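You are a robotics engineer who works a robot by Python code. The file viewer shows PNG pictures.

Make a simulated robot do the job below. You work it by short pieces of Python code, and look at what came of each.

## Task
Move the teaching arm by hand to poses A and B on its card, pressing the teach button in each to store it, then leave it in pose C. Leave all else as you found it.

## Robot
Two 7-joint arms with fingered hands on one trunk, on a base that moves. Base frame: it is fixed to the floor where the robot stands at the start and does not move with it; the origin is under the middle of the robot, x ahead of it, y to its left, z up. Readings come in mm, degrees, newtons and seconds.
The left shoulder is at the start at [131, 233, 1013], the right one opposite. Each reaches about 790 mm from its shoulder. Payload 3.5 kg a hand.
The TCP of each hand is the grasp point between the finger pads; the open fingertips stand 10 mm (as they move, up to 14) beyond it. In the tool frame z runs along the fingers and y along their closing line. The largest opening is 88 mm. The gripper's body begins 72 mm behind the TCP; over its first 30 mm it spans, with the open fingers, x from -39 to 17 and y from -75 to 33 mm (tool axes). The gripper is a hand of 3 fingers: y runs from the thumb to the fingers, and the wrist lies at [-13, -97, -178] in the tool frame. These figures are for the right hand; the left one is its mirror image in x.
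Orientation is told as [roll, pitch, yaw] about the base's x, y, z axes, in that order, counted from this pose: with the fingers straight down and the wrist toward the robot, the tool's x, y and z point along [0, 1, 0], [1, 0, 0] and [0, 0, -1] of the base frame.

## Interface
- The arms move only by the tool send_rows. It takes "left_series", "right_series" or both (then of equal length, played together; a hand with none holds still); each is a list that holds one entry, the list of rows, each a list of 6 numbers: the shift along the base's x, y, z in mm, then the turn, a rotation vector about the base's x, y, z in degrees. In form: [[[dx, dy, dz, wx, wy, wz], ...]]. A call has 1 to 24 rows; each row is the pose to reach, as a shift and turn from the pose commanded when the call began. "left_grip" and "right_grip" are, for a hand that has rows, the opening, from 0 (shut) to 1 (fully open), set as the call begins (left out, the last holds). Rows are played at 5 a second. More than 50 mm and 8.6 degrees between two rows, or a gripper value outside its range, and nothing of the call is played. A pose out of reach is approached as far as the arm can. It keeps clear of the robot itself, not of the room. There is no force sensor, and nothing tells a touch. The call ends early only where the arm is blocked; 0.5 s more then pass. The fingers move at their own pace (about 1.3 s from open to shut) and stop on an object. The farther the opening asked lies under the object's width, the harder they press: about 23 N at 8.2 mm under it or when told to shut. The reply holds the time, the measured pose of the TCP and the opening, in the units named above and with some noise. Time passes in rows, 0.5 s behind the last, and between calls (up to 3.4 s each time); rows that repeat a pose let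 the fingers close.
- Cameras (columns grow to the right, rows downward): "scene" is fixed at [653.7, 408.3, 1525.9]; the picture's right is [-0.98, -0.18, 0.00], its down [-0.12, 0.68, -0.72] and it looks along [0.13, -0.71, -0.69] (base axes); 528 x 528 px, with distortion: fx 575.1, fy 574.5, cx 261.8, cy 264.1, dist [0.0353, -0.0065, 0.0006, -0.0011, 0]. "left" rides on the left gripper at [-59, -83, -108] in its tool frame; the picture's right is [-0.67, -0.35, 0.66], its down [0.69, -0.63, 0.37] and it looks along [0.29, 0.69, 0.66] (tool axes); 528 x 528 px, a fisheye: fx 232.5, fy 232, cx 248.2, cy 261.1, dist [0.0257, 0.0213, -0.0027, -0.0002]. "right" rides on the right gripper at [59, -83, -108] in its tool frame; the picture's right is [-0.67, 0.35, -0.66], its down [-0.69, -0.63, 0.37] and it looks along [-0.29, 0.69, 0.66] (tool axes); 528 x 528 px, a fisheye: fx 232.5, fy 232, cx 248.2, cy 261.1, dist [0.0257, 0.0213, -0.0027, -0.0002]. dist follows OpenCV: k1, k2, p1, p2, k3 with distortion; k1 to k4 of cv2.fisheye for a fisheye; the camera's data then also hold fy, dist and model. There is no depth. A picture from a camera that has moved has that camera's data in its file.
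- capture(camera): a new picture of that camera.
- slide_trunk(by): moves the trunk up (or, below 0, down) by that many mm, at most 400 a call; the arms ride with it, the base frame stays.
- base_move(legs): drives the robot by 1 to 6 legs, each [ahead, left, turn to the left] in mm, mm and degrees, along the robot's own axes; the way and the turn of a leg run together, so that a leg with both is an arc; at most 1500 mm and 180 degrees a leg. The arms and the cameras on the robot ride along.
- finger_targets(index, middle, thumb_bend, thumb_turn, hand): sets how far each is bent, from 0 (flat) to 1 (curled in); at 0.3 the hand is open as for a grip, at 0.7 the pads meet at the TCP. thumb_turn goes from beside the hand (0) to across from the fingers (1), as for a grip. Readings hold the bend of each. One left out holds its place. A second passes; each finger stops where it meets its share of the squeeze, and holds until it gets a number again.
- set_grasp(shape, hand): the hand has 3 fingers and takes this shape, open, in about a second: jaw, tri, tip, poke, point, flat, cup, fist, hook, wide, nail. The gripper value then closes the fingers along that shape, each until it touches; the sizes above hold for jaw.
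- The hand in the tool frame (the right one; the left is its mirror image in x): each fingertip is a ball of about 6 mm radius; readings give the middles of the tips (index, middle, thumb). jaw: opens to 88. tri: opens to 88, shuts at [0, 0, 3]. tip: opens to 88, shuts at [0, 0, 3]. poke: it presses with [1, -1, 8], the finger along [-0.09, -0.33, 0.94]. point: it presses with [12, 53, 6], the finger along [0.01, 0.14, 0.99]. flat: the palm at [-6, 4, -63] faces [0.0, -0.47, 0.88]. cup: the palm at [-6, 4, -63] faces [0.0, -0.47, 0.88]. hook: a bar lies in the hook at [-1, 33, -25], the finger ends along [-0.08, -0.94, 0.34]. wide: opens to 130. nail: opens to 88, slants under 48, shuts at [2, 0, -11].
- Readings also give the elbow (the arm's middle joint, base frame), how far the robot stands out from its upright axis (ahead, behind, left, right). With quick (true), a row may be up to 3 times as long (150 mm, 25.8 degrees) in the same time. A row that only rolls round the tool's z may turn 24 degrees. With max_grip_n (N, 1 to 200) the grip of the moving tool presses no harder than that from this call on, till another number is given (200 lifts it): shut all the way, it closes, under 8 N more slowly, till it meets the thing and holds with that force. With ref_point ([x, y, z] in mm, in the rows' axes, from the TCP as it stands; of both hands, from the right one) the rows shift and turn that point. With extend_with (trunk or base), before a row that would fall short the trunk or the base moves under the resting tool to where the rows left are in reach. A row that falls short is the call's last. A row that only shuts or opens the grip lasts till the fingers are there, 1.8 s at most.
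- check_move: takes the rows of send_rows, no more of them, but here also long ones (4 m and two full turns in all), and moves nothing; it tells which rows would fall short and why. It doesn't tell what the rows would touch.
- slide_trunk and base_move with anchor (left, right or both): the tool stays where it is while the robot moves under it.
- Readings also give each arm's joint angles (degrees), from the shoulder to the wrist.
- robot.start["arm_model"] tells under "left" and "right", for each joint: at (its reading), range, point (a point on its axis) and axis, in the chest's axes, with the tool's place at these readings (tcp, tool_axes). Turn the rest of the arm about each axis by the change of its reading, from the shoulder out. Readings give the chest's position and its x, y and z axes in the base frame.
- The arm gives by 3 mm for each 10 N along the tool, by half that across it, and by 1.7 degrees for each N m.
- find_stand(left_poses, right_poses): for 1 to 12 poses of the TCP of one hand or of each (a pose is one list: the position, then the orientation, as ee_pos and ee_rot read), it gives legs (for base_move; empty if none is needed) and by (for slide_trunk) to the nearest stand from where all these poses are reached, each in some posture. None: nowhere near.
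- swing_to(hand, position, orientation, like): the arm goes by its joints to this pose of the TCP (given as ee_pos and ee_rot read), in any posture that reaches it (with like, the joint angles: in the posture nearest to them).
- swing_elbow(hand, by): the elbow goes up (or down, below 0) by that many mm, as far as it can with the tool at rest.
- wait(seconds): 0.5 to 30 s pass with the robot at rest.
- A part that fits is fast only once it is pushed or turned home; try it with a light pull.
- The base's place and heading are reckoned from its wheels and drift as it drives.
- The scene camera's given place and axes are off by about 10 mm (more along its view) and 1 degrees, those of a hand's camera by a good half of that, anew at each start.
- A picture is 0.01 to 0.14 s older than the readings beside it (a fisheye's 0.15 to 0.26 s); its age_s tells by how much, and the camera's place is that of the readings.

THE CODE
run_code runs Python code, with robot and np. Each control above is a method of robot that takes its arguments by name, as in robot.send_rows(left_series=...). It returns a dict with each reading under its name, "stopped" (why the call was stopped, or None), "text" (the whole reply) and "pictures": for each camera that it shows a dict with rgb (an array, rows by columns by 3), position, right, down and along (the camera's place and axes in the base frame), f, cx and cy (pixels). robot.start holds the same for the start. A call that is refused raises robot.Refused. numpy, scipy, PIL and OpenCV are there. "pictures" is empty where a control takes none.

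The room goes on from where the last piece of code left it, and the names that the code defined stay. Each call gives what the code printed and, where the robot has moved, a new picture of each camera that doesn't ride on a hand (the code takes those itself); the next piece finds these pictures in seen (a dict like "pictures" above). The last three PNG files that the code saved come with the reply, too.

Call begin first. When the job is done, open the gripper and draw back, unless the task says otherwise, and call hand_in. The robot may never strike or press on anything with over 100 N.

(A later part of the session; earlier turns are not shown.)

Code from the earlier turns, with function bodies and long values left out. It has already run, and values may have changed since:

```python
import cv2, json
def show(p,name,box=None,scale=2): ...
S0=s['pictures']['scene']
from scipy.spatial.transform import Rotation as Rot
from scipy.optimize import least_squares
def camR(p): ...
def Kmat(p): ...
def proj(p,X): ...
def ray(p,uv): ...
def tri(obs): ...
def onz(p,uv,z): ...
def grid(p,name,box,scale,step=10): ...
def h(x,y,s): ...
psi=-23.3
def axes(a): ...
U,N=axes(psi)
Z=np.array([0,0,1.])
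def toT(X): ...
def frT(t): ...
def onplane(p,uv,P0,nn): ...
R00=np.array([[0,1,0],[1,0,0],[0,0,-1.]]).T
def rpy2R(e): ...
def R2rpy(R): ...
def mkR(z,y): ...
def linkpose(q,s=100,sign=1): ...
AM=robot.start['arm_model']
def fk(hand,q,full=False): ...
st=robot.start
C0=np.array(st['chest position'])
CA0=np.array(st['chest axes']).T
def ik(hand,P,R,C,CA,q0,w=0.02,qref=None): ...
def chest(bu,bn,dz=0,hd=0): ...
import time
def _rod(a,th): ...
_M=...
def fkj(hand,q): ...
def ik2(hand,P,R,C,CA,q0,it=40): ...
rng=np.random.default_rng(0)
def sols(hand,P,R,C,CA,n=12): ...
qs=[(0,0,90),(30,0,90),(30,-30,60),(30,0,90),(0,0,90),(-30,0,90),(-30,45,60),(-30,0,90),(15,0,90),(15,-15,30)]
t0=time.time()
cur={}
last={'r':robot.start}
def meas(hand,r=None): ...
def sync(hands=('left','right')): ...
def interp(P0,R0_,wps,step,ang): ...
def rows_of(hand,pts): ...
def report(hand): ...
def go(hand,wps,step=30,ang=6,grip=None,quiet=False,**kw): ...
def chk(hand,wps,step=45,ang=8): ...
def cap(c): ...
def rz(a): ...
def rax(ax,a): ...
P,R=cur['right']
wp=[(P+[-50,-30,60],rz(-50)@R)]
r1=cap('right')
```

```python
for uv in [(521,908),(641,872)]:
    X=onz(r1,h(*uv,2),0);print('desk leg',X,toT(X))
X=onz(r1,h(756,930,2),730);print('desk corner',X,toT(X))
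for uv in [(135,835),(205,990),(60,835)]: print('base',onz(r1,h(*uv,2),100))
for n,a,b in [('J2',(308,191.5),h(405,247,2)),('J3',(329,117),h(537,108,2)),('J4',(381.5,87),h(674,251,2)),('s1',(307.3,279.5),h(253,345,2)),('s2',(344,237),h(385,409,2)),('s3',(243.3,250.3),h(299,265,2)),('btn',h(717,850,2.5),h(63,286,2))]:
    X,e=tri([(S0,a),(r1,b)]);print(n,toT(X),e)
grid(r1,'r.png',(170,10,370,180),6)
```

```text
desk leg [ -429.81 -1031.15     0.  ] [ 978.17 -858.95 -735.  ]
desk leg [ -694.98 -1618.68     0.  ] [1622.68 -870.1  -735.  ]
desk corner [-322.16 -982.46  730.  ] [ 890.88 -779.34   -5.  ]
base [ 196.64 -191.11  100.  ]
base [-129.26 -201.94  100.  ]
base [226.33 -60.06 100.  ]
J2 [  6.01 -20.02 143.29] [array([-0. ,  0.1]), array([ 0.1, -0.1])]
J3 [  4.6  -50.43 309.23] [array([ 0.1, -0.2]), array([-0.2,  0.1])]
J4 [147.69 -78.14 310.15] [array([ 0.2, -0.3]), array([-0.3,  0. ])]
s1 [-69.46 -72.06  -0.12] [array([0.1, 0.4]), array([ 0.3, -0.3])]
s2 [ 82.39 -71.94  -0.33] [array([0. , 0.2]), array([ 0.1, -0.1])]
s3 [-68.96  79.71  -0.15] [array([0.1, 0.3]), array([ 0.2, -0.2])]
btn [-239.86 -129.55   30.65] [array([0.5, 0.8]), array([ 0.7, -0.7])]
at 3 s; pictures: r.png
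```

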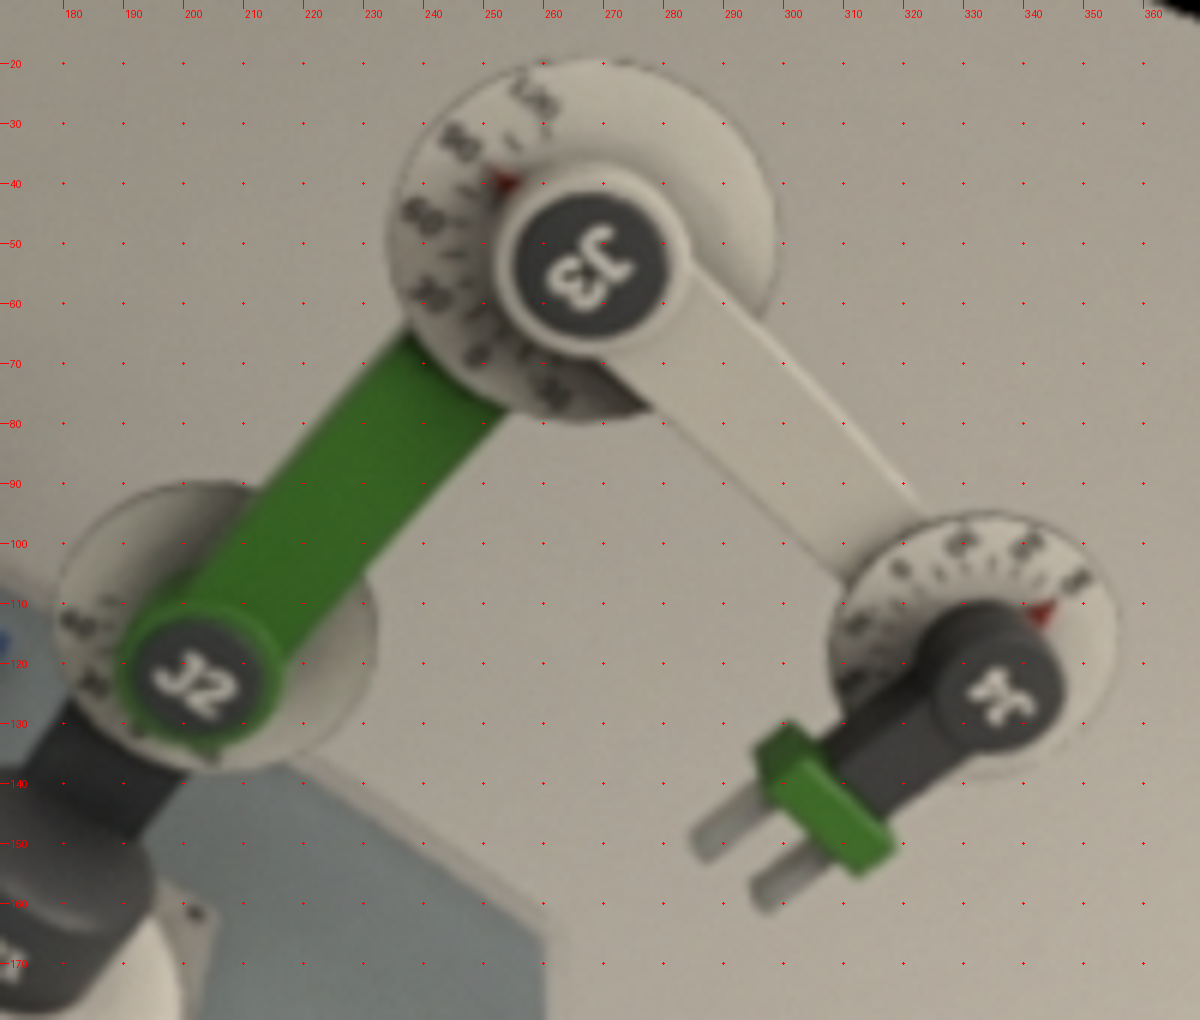

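```python
go('right',[(np.array([450,-300,930.]),rpy2R([0,0,10]))])
r=robot.swing_elbow(hand='right',by=-120); last['r']=r; print(r['right_elbow'],r['stands out'],r['right_joint angles']); sync()
P,R=cur['left']; go('left',[(P+[-50,0,10],R)])
B=frT((160,-735,0)); print(B)
r=robot.base_move(legs=[[float(B[0]),float(B[1]),0],[0,0,psi]]); last['r']=r; print(r['text']); sync()
```

```text
right T [ -41.3 -341.7  198.4] err(T) [ 0.  -1.6  3.4] rot err [ 0.1 -0.1  0.2] w 87.7 q [14.5, 98.1, 28.9, 134.2, -118.9, 87.9, -162.0] t 5.4
[193.9, -530.0, 981.9] [607.0, 250.0, 460.0, 604.0] [31.6, 86.0, 20.4, 135.2, -130.8, 107.3, -171.5]
left T [-434.6 -462.   231.3] err(T) [0.7 1.3 2.1] rot err [0. 0. 0.] w 87.5 q [111.6, 65.4, -57.5, 127.5, 118.4, -121.3, 126.9] t 8.0
[   7.65 -328.73  735.  ]
time: 11.5
left_ee_pos: [504.6, -408.3, 966.3]
left_ee_rot: [0.0, 0.0, -22.5]
left_grip_width: 87.5
left_shape: jaw
left_bend: [0.3, 0.3, 0.3, 0.97]
left_fingertips: [[-5.9, 48.7, 2.5], [8.8, 49.5, 2.6], [-0.6, -50.0, 0.8]]
left_joint angles: [111.6, 65.4, -57.5, 127.5, 118.4, -121.3, 126.9]
left_elbow: [503.0, -92.0, 1090.8]
right_ee_pos: [307.0, -770.7, 933.2]
right_ee_rot: [0.0, -0.1, -12.5]
right_grip_width: 87.7
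right_shape: jaw
right_bend: [0.3, 0.3, 0.3, 0.97]
right_fingertips: [[5.2, 49.6, 2.3], [-8.8, 50.1, 3.0], [-0.1, -50.4, 1.5]]
right_joint angles: [31.7, 86.2, 20.3, 135.3, -130.7, 107.2, -171.3]
right_elbow: [-17.8, -888.0, 986.6]
trunk travel left (down, up): [-96.0, 358.0]
robot x, y, heading: [9.1, -322.2, -22.8]
stands out: [557.0, 260.0, 469.0, 603.0]
chest position: [75.8, -349.2, 1005.3]
chest axes: [[0.8704, -0.3618, -0.334], [0.3839, 0.9234, 0.0003], [0.3083, -0.1285, 0.9426]]
at 11 s; pictures: scene
```

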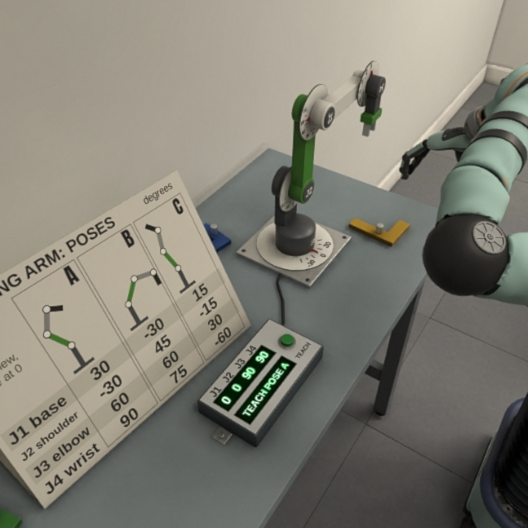

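```python
views=[]
def snap(c):
    p=cap(c); p=dict(p); p['cam']=c
    if c!='scene': p['tool']=meas(c)
    views.append(p); return p
RT=np.array([U,N,Z]).T
def Rdown(pitch=0,yaw=0,roll=0): return rz(psi+yaw)@rax([0,1,0],-pitch)@rax([1,0,0],roll)@R00
last['r']=robot.wait(seconds=0.5); sync()
a=snap('scene'); b=snap('left')
wp=[(frT((-60,-290,220)),Rdown(15,0))]
chk('left',wp); go('left',wp)
last['r']=robot.wait(seconds=0.5)
c=snap('left')
wp=[(frT((380,-300,230)),Rdown(15,30))]
chk('right',wp)
show(b,'l.png');show(c,'l2.png')
```

```text
left hand would fall short: row 3 (row 3: joint 4 at its end (1 is at the shoulder); short by 32.0 mm and 5.0 degrees; another posture of the arm reaches the last pose; with extend_with the robot looks for a place from which the rows are in reach)
left fingertips at the last pose, as now bent (base frame): [[546.0, -327.0, 965.0], [552.0, -315.0, 965.0], [459.0, -284.0, 941.0]]
LARGE ERR time: 13.7
left_ee_pos: [504.5, -335.1, 956.9]
left_ee_rot: [0.1, -10.2, -23.0]
left_grip_width: 87.5
left_shape: jaw
left_bend: [0.3, 0.3, 0.3, 0.97]
left_fingertips: [[-5.9, 48.7, 2.5], [8.8, 49.5, 2.6], [-0.6, -50.0, 0.8]]
left_joint angles: [88.5, 75.7, -33.5, 144.0, 113.3, -127.3, 126.3]
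left_elbow: [486.9, -12.8, 1030.8]
left hand out of reach, approached as far as the arm can: row 3 (row 3: joint 4 at its end (1 is at the shoulder); short by 6.0 mm and 1.0 degrees)
right_ee_pos: [307.3, -770.5, 933.2]
right_ee_rot: [0.1, -0.1, -12.4]
right_grip_width: 87.7
right_shape: jaw
right_bend: [0.3, 0.3, 0.3, 0.97]
right_fingertips: [[5.2, 49.6, 2.3], [-8.8, 50.1, 3.0], [-0.1, -50.4, 1.5]]
right_joint angles: [31.7, 86.2, 20.2, 135.3, -130.7, 107.1, -171.3]
right_elbow: [-17.8, -888.0, 986.6]
left joints allow a turn about the tool's z of: [120.0, -30.0]
trunk travel left (down, up): [-96.0, 358.0]
robot x, y, heading: [9.2, -322.1, -22.7]
stands out: [527.0, 260.0, 536.0, 603.0]
chest position: [75.3, -349.1, 1005.6]
chest axes: [[0.871, -0.3609, -0.3334], [0.383, 0.9238, 0.0005], [0.3078, -0.1281, 0.9428]]
every row is in reach
right fingertips at the last pose, as now bent (base frame): [[367.0, -691.0, 975.0], [370.0, -705.0, 974.0], [272.0, -707.0, 950.0]]
at 14 s; pictures: scene, l.png, l2.png
```

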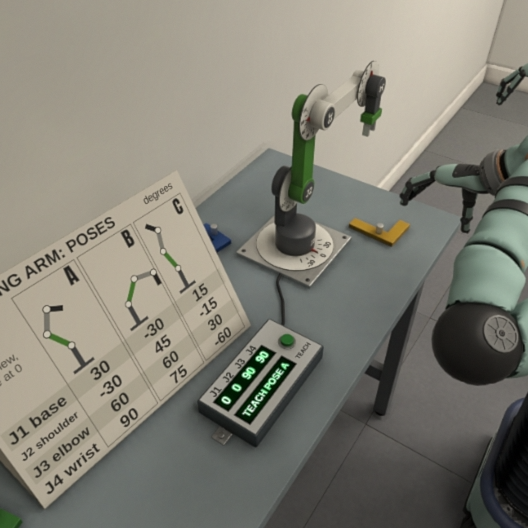

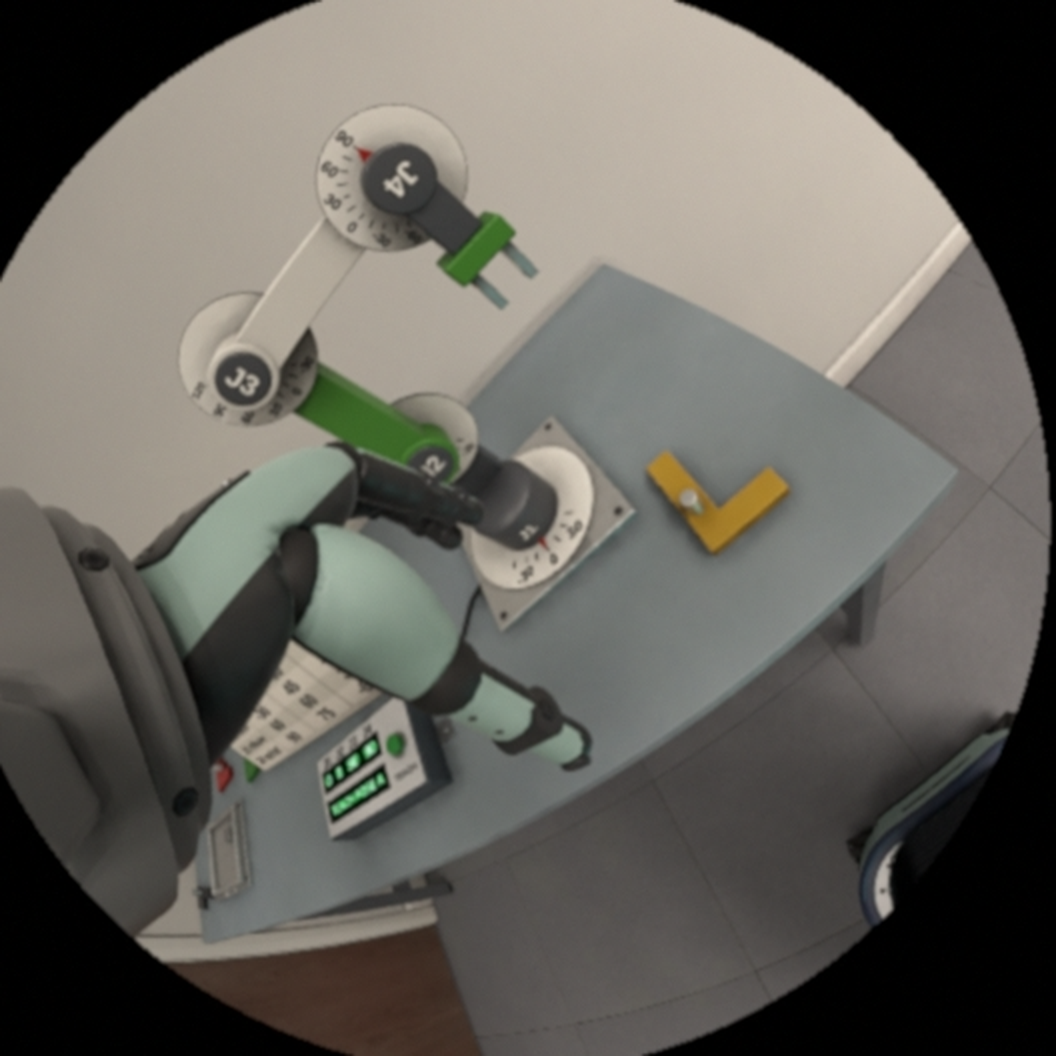

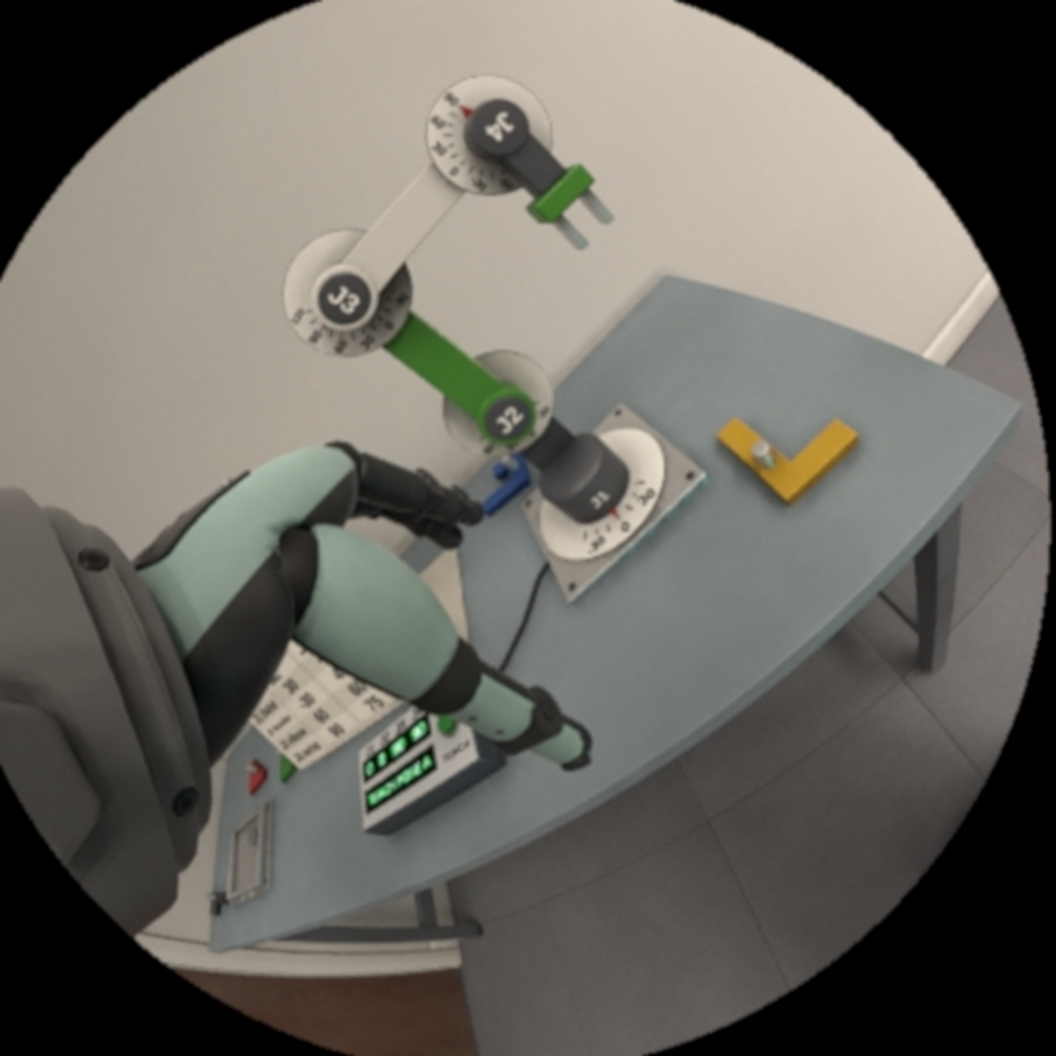

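```python
sync()
def go(hand,wps,step=30,ang=6,grip=None,quiet=False,check=True,**kw):
    pts=interp(*cur[hand],wps,step,ang)
    while pts:
        ch,pts=pts[:24],pts[24:]
        a={hand+'_series':[rows_of(hand,ch)]}
        if check:
            t=robot.check_move(**a)['text']
            if 'every row is in reach' not in t: print('NOT PLAYED:',t); return False
        if grip is not None: a[hand+'_grip']=float(grip)
        r=robot.send_rows(**a,**kw); last['r']=r
        if r['stopped'] or 'out of reach' in r['text']:
            print('STOPPED',r['stopped']); print(r['text']); sync([hand]); return False
        cur[hand]=ch[-1]
        if np.linalg.norm(meas(hand)[0]-ch[-1][0])>15: print('LARGE ERR',r['text']); return False
    if not quiet: report(hand)
    return True
def settle(t=0.5): last['r']=robot.wait(seconds=t)
if go('right',[(frT((340,-260,230)),Rdown(15,20))]):
    settle(); d=snap('right'); show(d,'r.png')
if go('left',[(frT((-60,-190,200)),Rdown(5,-10)),(frT((-170,-200,180)),Rdown(5,-10))]):
    settle(); e=snap('left'); show(e,'l.png')
```

```text
right T [ 340.7 -260.8  227.6] err(T) [ 0.7 -0.8 -2.4] rot err [-0.3 -0.1  0. ] w 87.5 q [64.3, 84.5, -12.5, 142.5, -137.5, 93.7, -152.4] t 15.6
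left T [-172.2 -197.5  179.8] err(T) [-2.2  2.5 -0.2] rot err [-0.2  0.   0.1] w 87.5 q [45.3, 71.2, 5.7, 120.4, 101.1, -107.3, 63.3] t 18.2
at 19 s; pictures: scene, r.png, l.png
```

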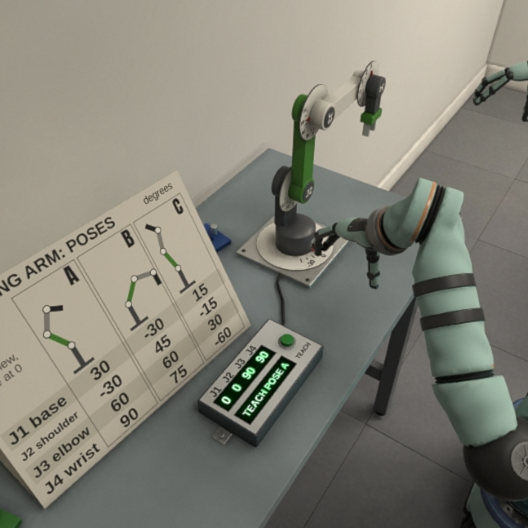

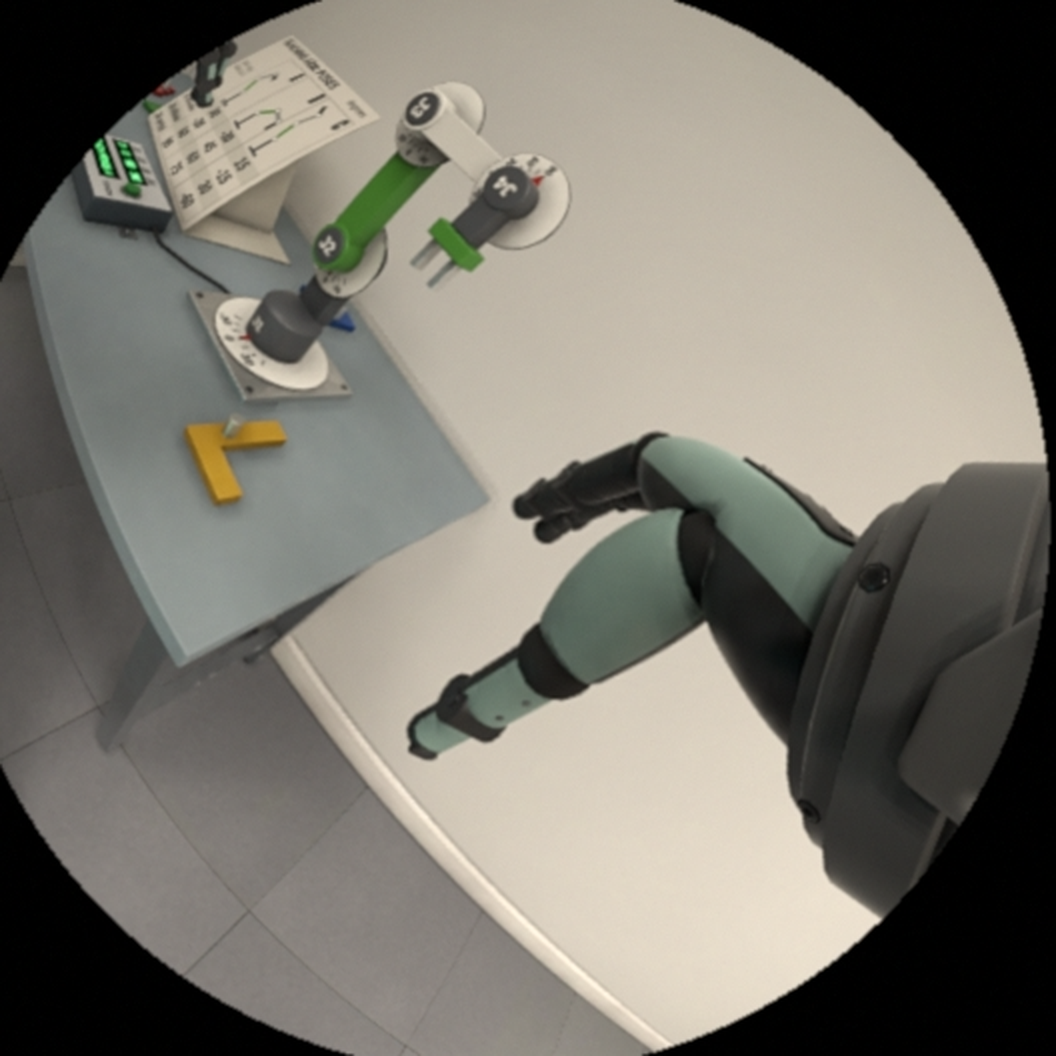

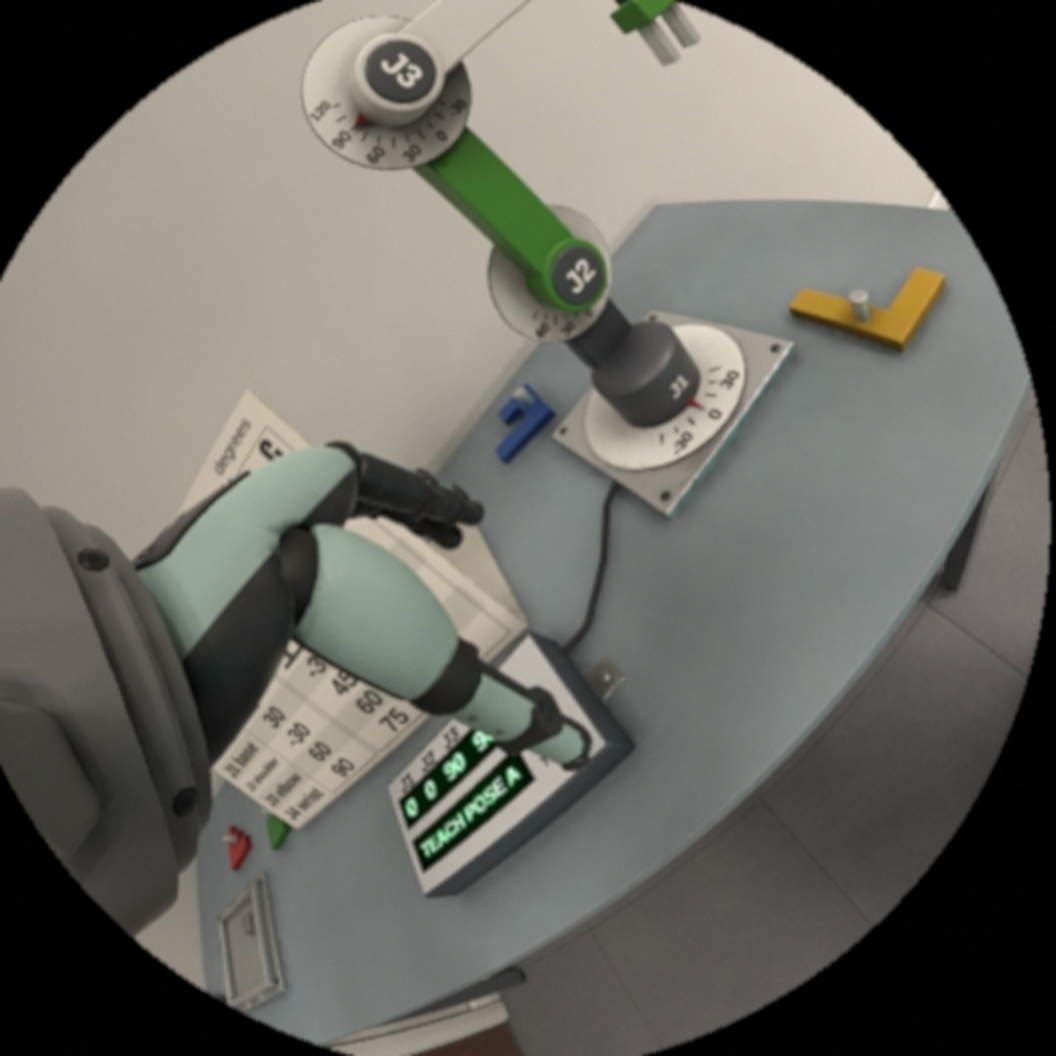

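```python
if go('left',[(frT((-330,-190,130)),Rdown(0,-10))]):
    settle(); f=snap('left'); show(f,'l.png')
s2=snap('scene')
```

```text
left T [-333.8 -190.5  129.8] err(T) [-3.8 -0.5 -0.2] rot err [-0.4 -0.   0.1] w 87.5 q [33.3, 67.4, 21.7, 96.1, 103.1, -106.3, 30.2] t 20.4
at 21 s; pictures: scene, l.png
```

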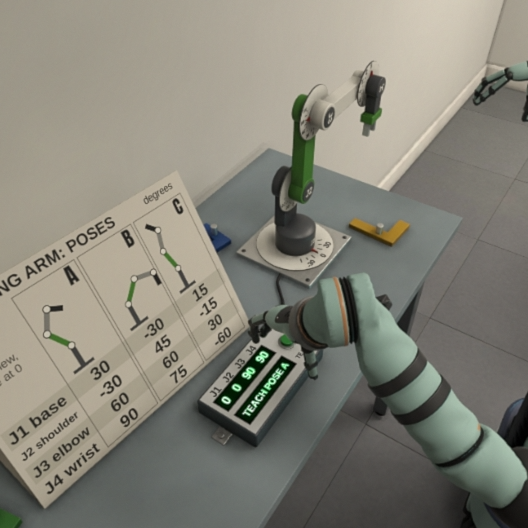

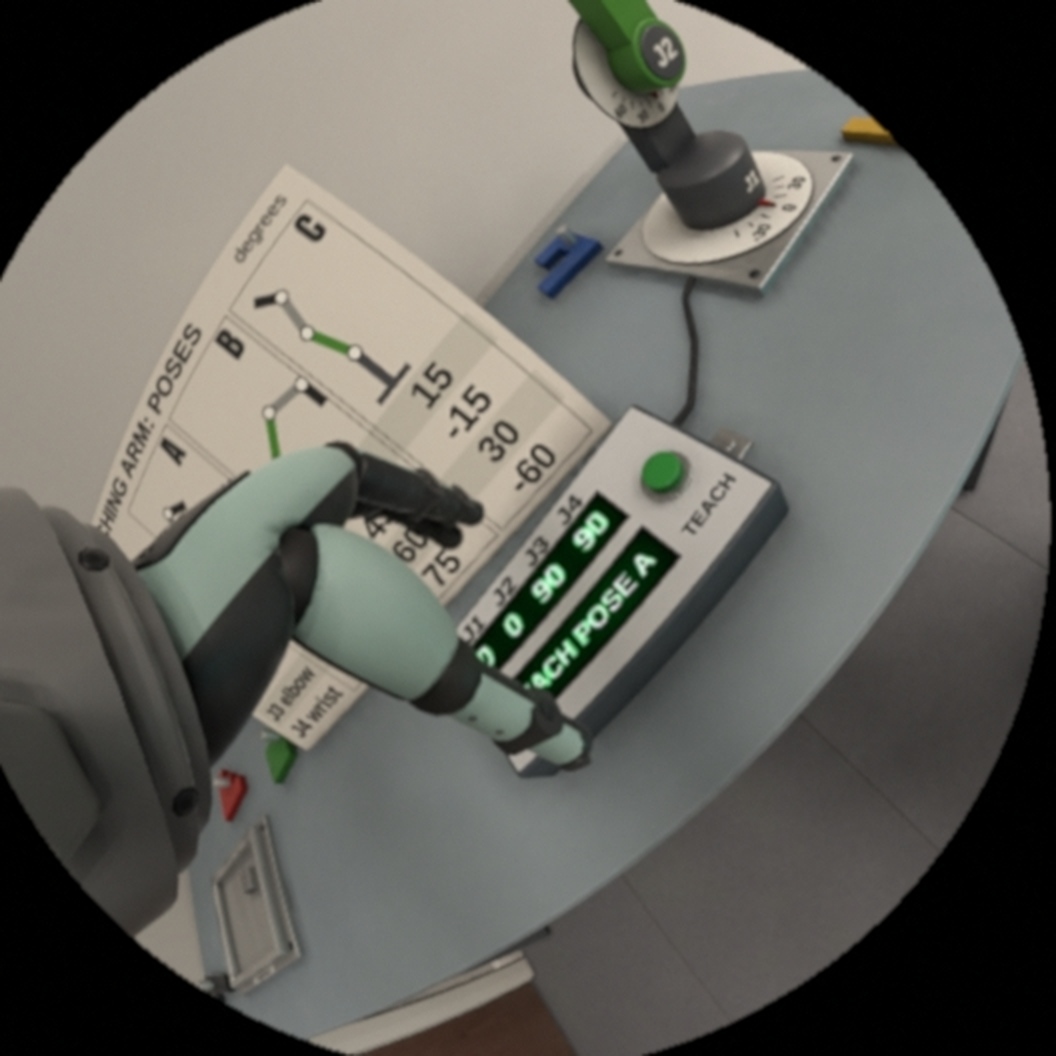

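```python
def darkc(p,uv,r=3):
    g=p['rgb'].astype(float).mean(2); uv=np.array(uv,float)
    for k in range(3):
        x0,y0=np.round(uv).astype(int); ys,xs=np.mgrid[y0-r:y0+r+1,x0-r:x0+r+1]; w=g[ys,xs]
        w=np.clip((np.median(w)+w.min())/2+5-w,0,None); uv=np.array([(w*xs).sum(),(w*ys).sum()])/w.sum()
    return uv
def capc(p,uv,rmax=22):
    # centre of dark cap by ellipse through edge points
    g=cv2.GaussianBlur(p['rgb'].astype(np.float32).mean(2),(0,0),0.6)
    return uv
H=lambda x,y:h(x,y,2)
OB=[(b,dict(J4=H(400,179),J3=H(243,379),s1=H(504,615),s2=H(618,511),s4=H(548,426),btn=H(395,744),fc=H(604,263),fr=H(958,470))),
(c,dict(J4=H(499,127),J3=H(344,298),J2=H(510,419),s1=H(572,587),s2=H(690,476),s4=H(618,411),btn=H(447,724),fc=H(667,274),fr=H(1020,407))),
(d,dict(J4=H(505,187),J3=H(423,108),J2=H(328,246),s1=H(200,295),s2=H(249,389),s4=H(343,387),btn=H(130,190),fc=H(488,498),fr=H(181,660),cTR=H(379,118))),
(e,dict(J3=H(400,70),J2=H(579,275),s1=H(665,496),s2=H(775,348),s3=H(564,430),cTR=H(248,389),fc=H(657,204))),
(f,dict(J2=H(664,51),s1=H(754,274),s2=H(836,159),s3=H(618,253),btn=H(662,470),cTR=H(287,164))),
(a,dict(J2=(308,191.5),J3=(329,117),J4=(381.5,87),s1=(307.3,279.5),s2=(344,237),s3=(243.3,250.3),btn=h(717,850,2.5),cTR=h(443,427,2.5),fc=(268.5,148),fr=(461.5,216.5)))]
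for p,o in OB:
    for k in o:
        if k[0]=='s':
            n_=darkc(p,o[k]); 
            if np.linalg.norm(n_-o[k])<1.2: o[k]=n_
def corr(p,x):
    q=dict(p); R=camR(p); R2=R@Rot.from_rotvec(np.radians(x[3:])).as_matrix()
    q['position']=p['position']+R@x[:3]; q['right'],q['down'],q['along']=R2.T; return q
names=sorted({k for p,o in OB for k in o})
X0=np.array([tri([(p,o[k]) for p,o in OB if k in o])[0] for k in names])
ci={'left':0,'right':1,'scene':2}
def resid(x):
    cx=x[:18].reshape(3,6); X=x[18:].reshape(-1,3); out=[]
    for p,o in OB:
        q=corr(p,cx[ci[p['cam']]]); ks=list(o); uv=proj(q,X[[names.index(k) for k in ks]])
        w=np.array([0.5 if k in('fc','fr','cTR','btn') else 1 for k in ks])[:,None]
        out.append(((uv-np.array([o[k] for k in ks]))*w).ravel()/0.4)
    out.append((cx/np.array([[4,4,4,.5,.5,.5],[4,4,4,.5,.5,.5],[15,15,15,1.2,1.2,1.2]])).ravel())
    return np.concatenate(out)
sol=least_squares(resid,np.r_[np.zeros(18),X0.ravel()])
CX=sol.x[:18].reshape(3,6); PT=dict(zip(names,sol.x[18:].reshape(-1,3)))
print(CX, np.sqrt(np.mean(sol.fun**2))*.4, np.abs(sol.fun).max()*.4)
cov=np.linalg.inv(sol.jac.T@sol.jac); sd=np.sqrt(np.diag(cov))[18:].reshape(-1,3)
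for k,s_ in zip(names,sd): print(k,toT(PT[k]).round(1),s_.round(1))
```

```text
[[ 3.35 -2.85  0.44  0.07 -0.35 -0.  ]
 [-1.47  0.1  -0.52  0.28 -0.25  0.1 ]
 [-1.14  2.34 10.33 -0.17  0.17  0.03]] 0.3303494166410603 0.8822927102250446
J2 [-11.5 -32.  151.1] [1.7 2.3 2.7]
J3 [-11.5 -59.  310.7] [1.7 2.3 2.6]
J4 [128.2 -86.1 310.5] [1.8 2.2 2.6]
btn [-249.4 -137.8   41. ] [2.  2.5 2.7]
cTR [-215.8   93.7  265.8] [2.2 2.5 3. ]
fc [268.1 233.5   4.3] [3.  3.4 4.2]
fr [ 271.5 -257.8   -2.4] [2.  2.6 2.9]
s1 [-85.9 -81.5  12. ] [1.8 2.4 2.6]
s2 [ 61.4 -81.8  11.7] [1.9 2.3 2.7]
s3 [-85.   65.7  12.9] [2.1 2.6 3.1]
s4 [61.5 67.2 11.1] [3.  2.4 3.5]
at 21 s; pictures: none, as the robot has not moved
```

```python
def fix(p): return corr(p,CX[ci[p['cam']]])
def tips_world(p):
    P,R=p['tool']; return P+np.array(last['r'][p['cam']+'_fingertips'])@R.T
print(proj(f,tips_world(f))*2+1,proj(fix(f),tips_world(f))*2+1)
print(proj(d,tips_world(d))*2+1,proj(fix(d),tips_world(d))*2+1)
grid(f,'l.png',(200,220,320,400),7)
C=np.array(last['r']['chest position']);CA=np.array(last['r']['chest axes']).T
Rh=mkR(N,Z)
wp=[(frT((-250,-230,230)),Rdown(10,0)),(frT((-150,-200,320)),Rh),(frT((68,-170,310)),Rh)]
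q=np.array(last['r']['left_joint angles'])
for P,R in interp(*cur['left'],wp,60,15):
    q,e_,m,ps=ik2('left',P,R,C,CA,q,8); print(toT(P).round(0),q.round(0),round(e_,1),toT(ps[3]).round(0))
chk('left',wp)
```

```text
[[472.18 509.19]
 [447.53 533.73]
 [573.85 752.05]] [[466.25 517.07]
 [441.86 541.42]
 [563.5  763.38]]
[[518.5  506.14]
 [540.74 530.6 ]
 [410.13 751.09]] [[524.19 508.17]
 [546.3  532.52]
 [418.15 752.55]]
[-303. -203.  163.] [  31.   70.   24.  106.  104. -107.   42.] 0.0 [-366. -540.  167.]
[-277. -217.  197.] [  29.   74.   26.  114.  105. -106.   52.] 0.0 [-374. -549.  187.]
[-250. -230.  230.] [  29.   80.   28.  120.  106. -106.   63.] 0.0 [-380. -554.  213.]
[-233. -225.  245.] [  28.   71.   33.  129.   93. -102.   63.] 0.0 [-370. -552.  170.]
[-217. -220.  260.] [ 29.  61.  33. 136.  78. -95.  59.] 0.0 [-350. -546.  123.]
[-200. -215.  275.] [ 29.  50.  32. 142.  61. -86.  52.] 0.0 [-318. -540.   76.]
[-183. -210.  290.] [ 29.  39.  28. 144.  44. -71.  42.] 3.5 [-276. -538.   33.]
[-167. -205.  305.] [ 29.  29.  23. 144.  27. -51.  33.] 0.0 [-233. -541.    2.]
[-150. -200.  320.] [ 29.  21.  19. 140.  12. -29.  25.] 0.0 [-190. -540.  -18.]
[ -96. -193.  318.] [ 33.  12.  10. 140.   3. -32.  22.] 0.0 [-136. -523.  -26.]
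[ -41. -185.  315.] [ 36.   3.   1. 139.  -8. -32.  19.] 0.0 [ -82. -517.  -28.]
[  14. -178.  312.] [ 37.  -6.  -6. 134. -21. -28.  18.] 0.0 [ -31. -520.  -23.]
[  68. -170.  310.] [ 37. -16. -12. 128. -36. -23.  21.] 0.0 [  17. -529.  -12.]
every row is in reach
left fingertips at the last pose, as now bent (base frame): [[562.0, -473.0, 1095.0], [569.0, -461.0, 1096.0], [564.0, -468.0, 996.0]]
at 21 s; pictures: scene, l.png
```

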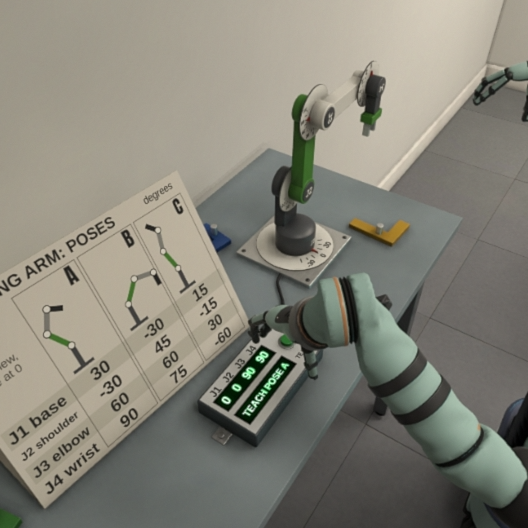

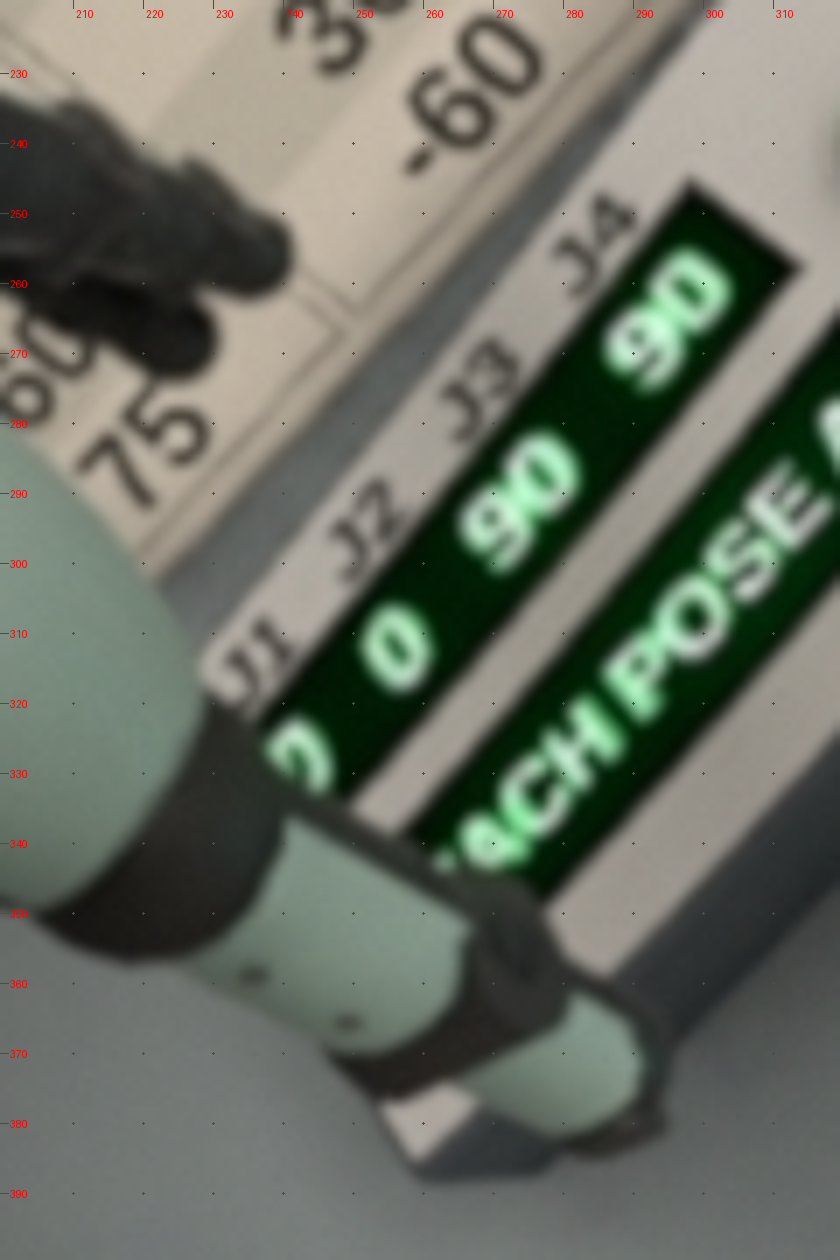

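```python
if go('left',wp[:2],step=35,ang=7):
    settle(); g=snap('left'); show(g,'l.png')
    if go('left',wp[2:]):
        settle(); g2=snap('left'); show(g2,'l2.png'); d2=snap('right'); show(d2,'r.png')
print(last['r']['text'])
```

```text
left T [-149.2 -199.2  320.2] err(T) [0.8 0.8 0.2] rot err [ 0.2 -0.4 -0.2] w 87.5 q [28.8, 24.4, 17.7, 139.9, 6.4, -30.0, 32.8] t 24.5
left T [  69.9 -170.4  312.2] err(T) [ 1.9 -0.4  2.2] rot err [ 0.3 -0.3 -0.1] w 87.5 q [45.8, 8.8, -23.0, 129.1, -45.3, -48.6, 58.8] t 27.7
time: 28.2
left_ee_pos: [562.1, -468.9, 1046.7]
left_ee_rot: [116.3, -89.6, -139.8]
left_grip_width: 87.5
left_shape: jaw
left_bend: [0.3, 0.3, 0.3, 0.97]
left_fingertips: [[-5.9, 48.7, 2.5], [8.8, 49.5, 2.6], [-0.6, -50.0, 0.8]]
left_joint angles: [45.7, 8.9, -23.0, 129.1, -45.3, -48.5, 58.9]
left_elbow: [354.5, -204.5, 734.9]
right_ee_pos: [372.0, -682.4, 963.4]
right_ee_rot: [-0.2, -15.2, -3.2]
right_grip_width: 87.5
right_shape: jaw
right_bend: [0.3, 0.3, 0.3, 0.97]
right_fingertips: [[5.2, 49.6, 2.3], [-8.8, 50.1, 3.0], [-0.1, -50.4, 1.5]]
right_joint angles: [65.2, 84.7, -12.1, 142.5, -136.9, 94.2, -152.5]
right_elbow: [54.8, -889.2, 1008.9]
trunk travel left (down, up): [-96.0, 358.0]
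robot x, y, heading: [9.2, -322.1, -22.7]
stands out: [580.0, 260.0, 313.0, 575.0]
chest position: [74.7, -349.6, 1005.6]
chest axes: [[0.8709, -0.3608, -0.3336], [0.383, 0.9237, 0.001], [0.3078, -0.1287, 0.9427]]
at 28 s; pictures: scene, l.png, l2.png, r.png
```

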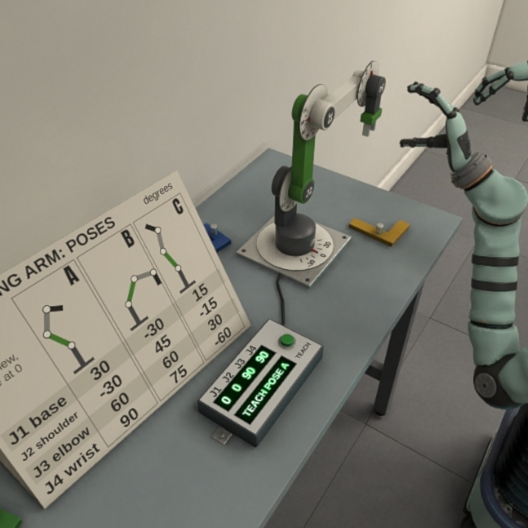

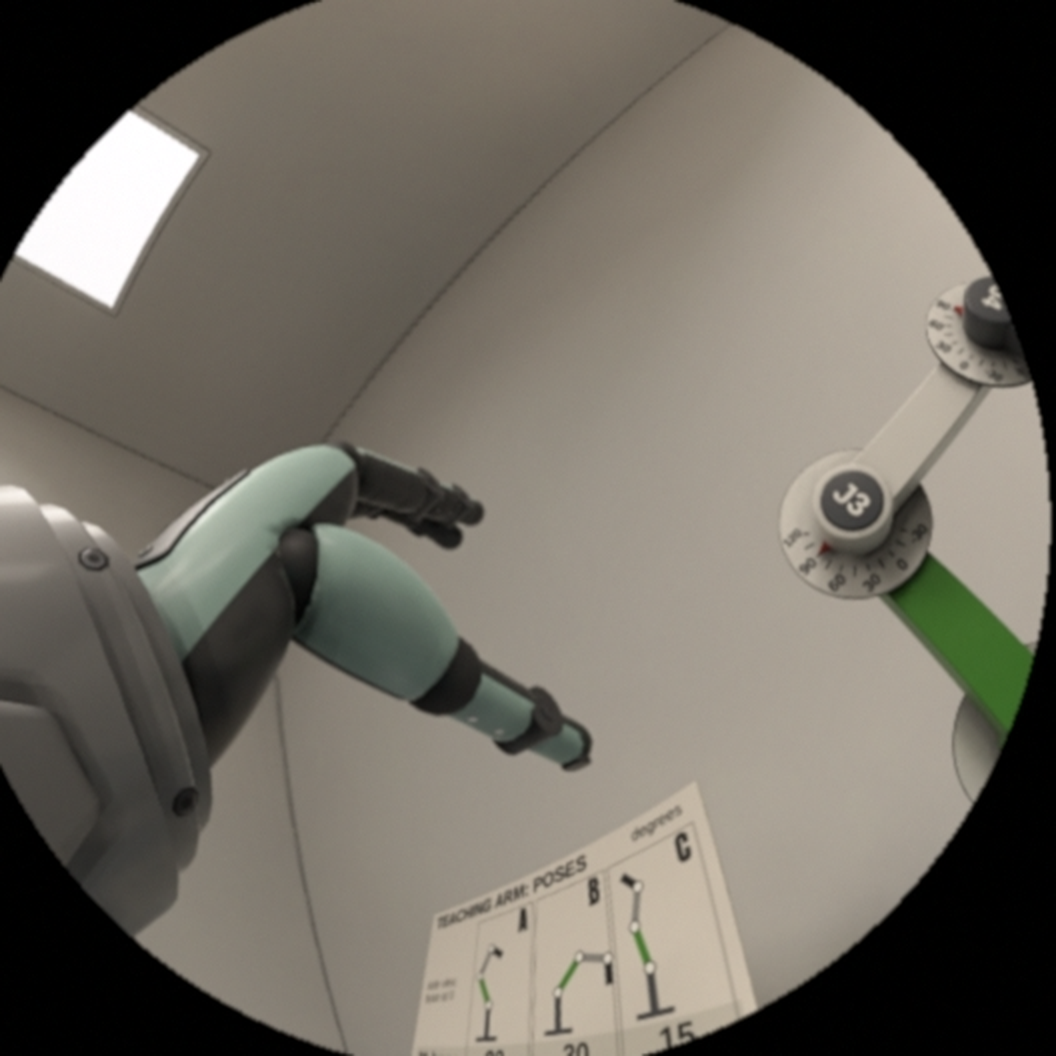

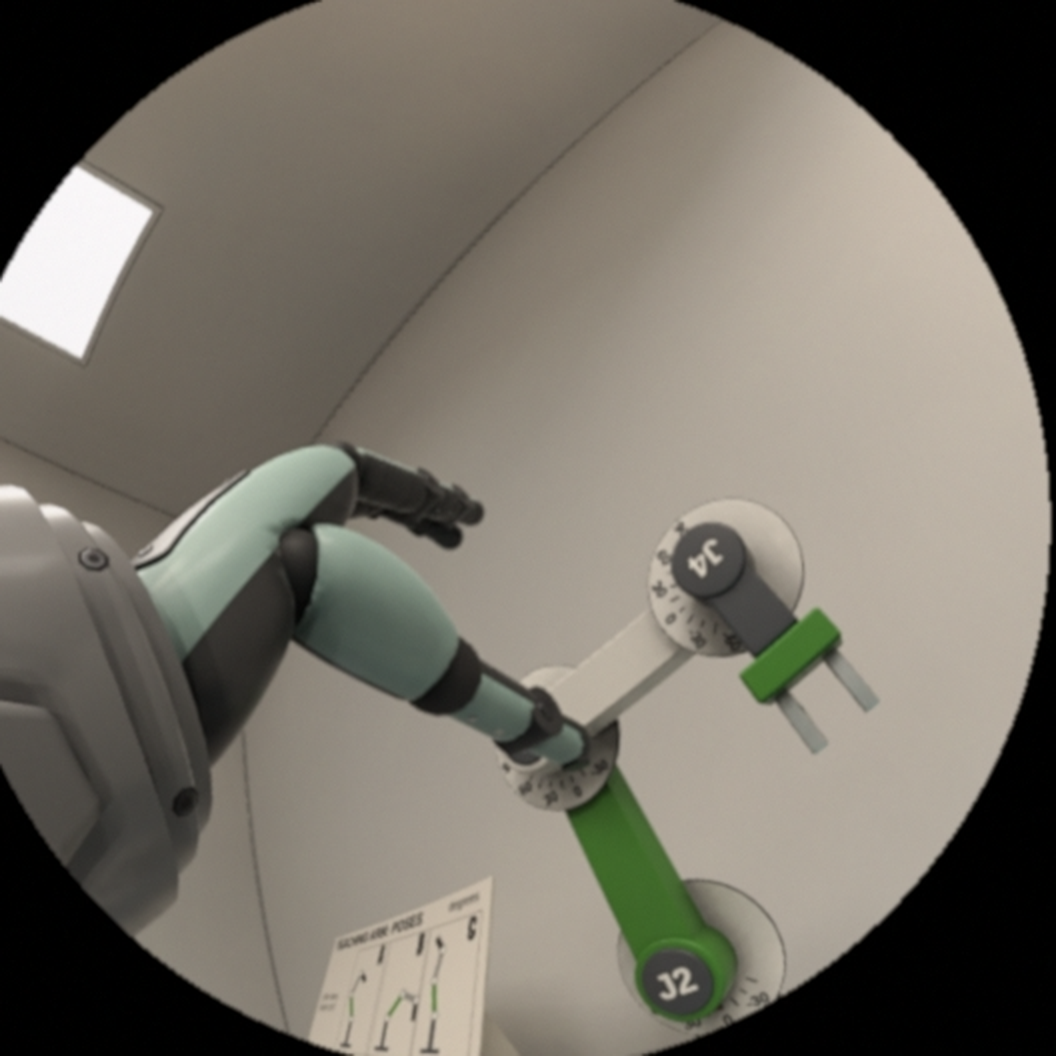

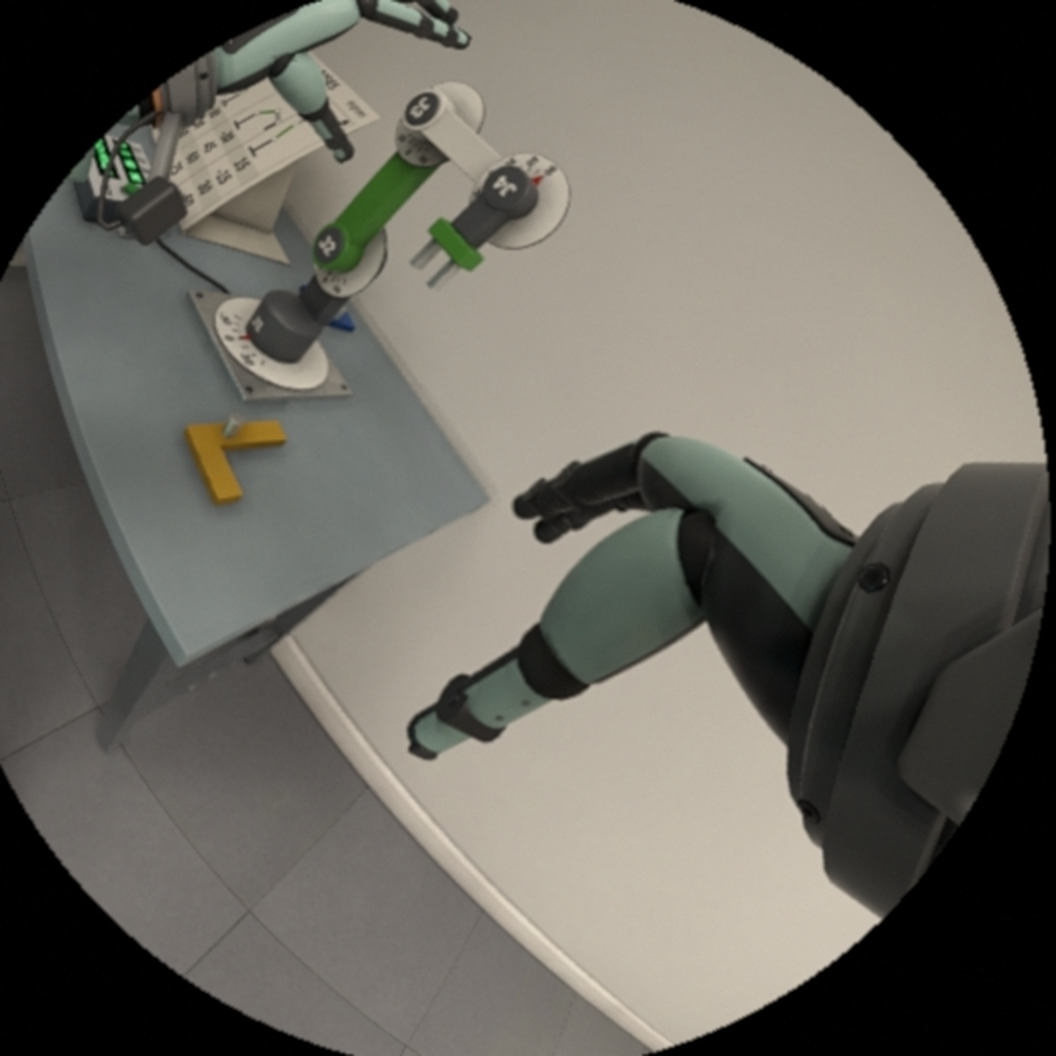

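```python
OB+= [(g,dict(J3=H(852,500),cTR=H(696,781))),(g2,dict(J4=H(707,558),J2=H(677,982),cTR=H(492,876)))]
TIPS=[(f,tips_world(f)[:3],np.array([(234.5,255.5),(223.5,267.5),(286,375)]),np.array([1,1,.4])),
      (d,tips_world(d)[:3],np.array([H(525,507),H(547,531),H(423,746)]),np.array([1,1,.3]))]
def resid2(x):
    cx=x[:18].reshape(3,6); out=[resid(x)]
    for p,X,uv,w in TIPS: out.append(((proj(corr(p,cx[ci[p['cam']]]),X)-uv)*w[:,None]).ravel()/1.0)
    return np.concatenate(out)
sol=least_squares(resid2,sol.x)
CX=sol.x[:18].reshape(3,6); PT=dict(zip(names,sol.x[18:].reshape(-1,3)))
print(CX, np.sqrt(np.mean(sol.fun**2))*.4, np.abs(sol.fun).max()*.4, sol.fun[-12:])
cov=np.linalg.inv(sol.jac.T@sol.jac); sd=np.sqrt(np.diag(cov))[18:].reshape(-1,3)
for k,s_ in zip(names,sd): print(k,toT(PT[k]).round(1),s_.round(1))
grid(g2,'l.png',(240,240,450,420),6)
```

```text
[[ 1.88 -1.05 -7.49  0.11 -0.55 -0.03]
 [-2.54  1.42 -7.63  0.6   0.02  0.36]
 [ 3.51  0.81  1.69 -0.17  0.1   0.12]] 0.3809568342490091 1.0988820209989285 [ 1.49  0.61  0.7   0.34 -1.23 -1.35 -0.67  0.49 -0.99  0.2   0.28 -0.93]
J2 [-11.9 -36.4 156.4] [0.6 0.6 0.7]
J3 [-12.2 -64.3 316.7] [0.5 0.6 0.6]
J4 [127.8 -91.7 316.1] [0.6 0.5 0.6]
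btn [-250.8 -142.9   46.5] [1.  0.9 1.2]
cTR [-217.5   88.2  272.5] [1.2 0.9 1.1]
fc [267.3 229.4  10.1] [2.6 2.6 2.5]
fr [ 271.1 -263.     2.1] [1.1 1.1 1.7]
s1 [-87.2 -86.4  17.3] [0.8 0.7 0.8]
s2 [ 60.6 -86.5  16.7] [0.9 0.7 0.9]
s3 [-86.7  60.7  19.1] [1.3 1.3 1.4]
s4 [60.5 62.9 16.5] [2.5 1.  2.1]
at 28 s; pictures: l.png
```

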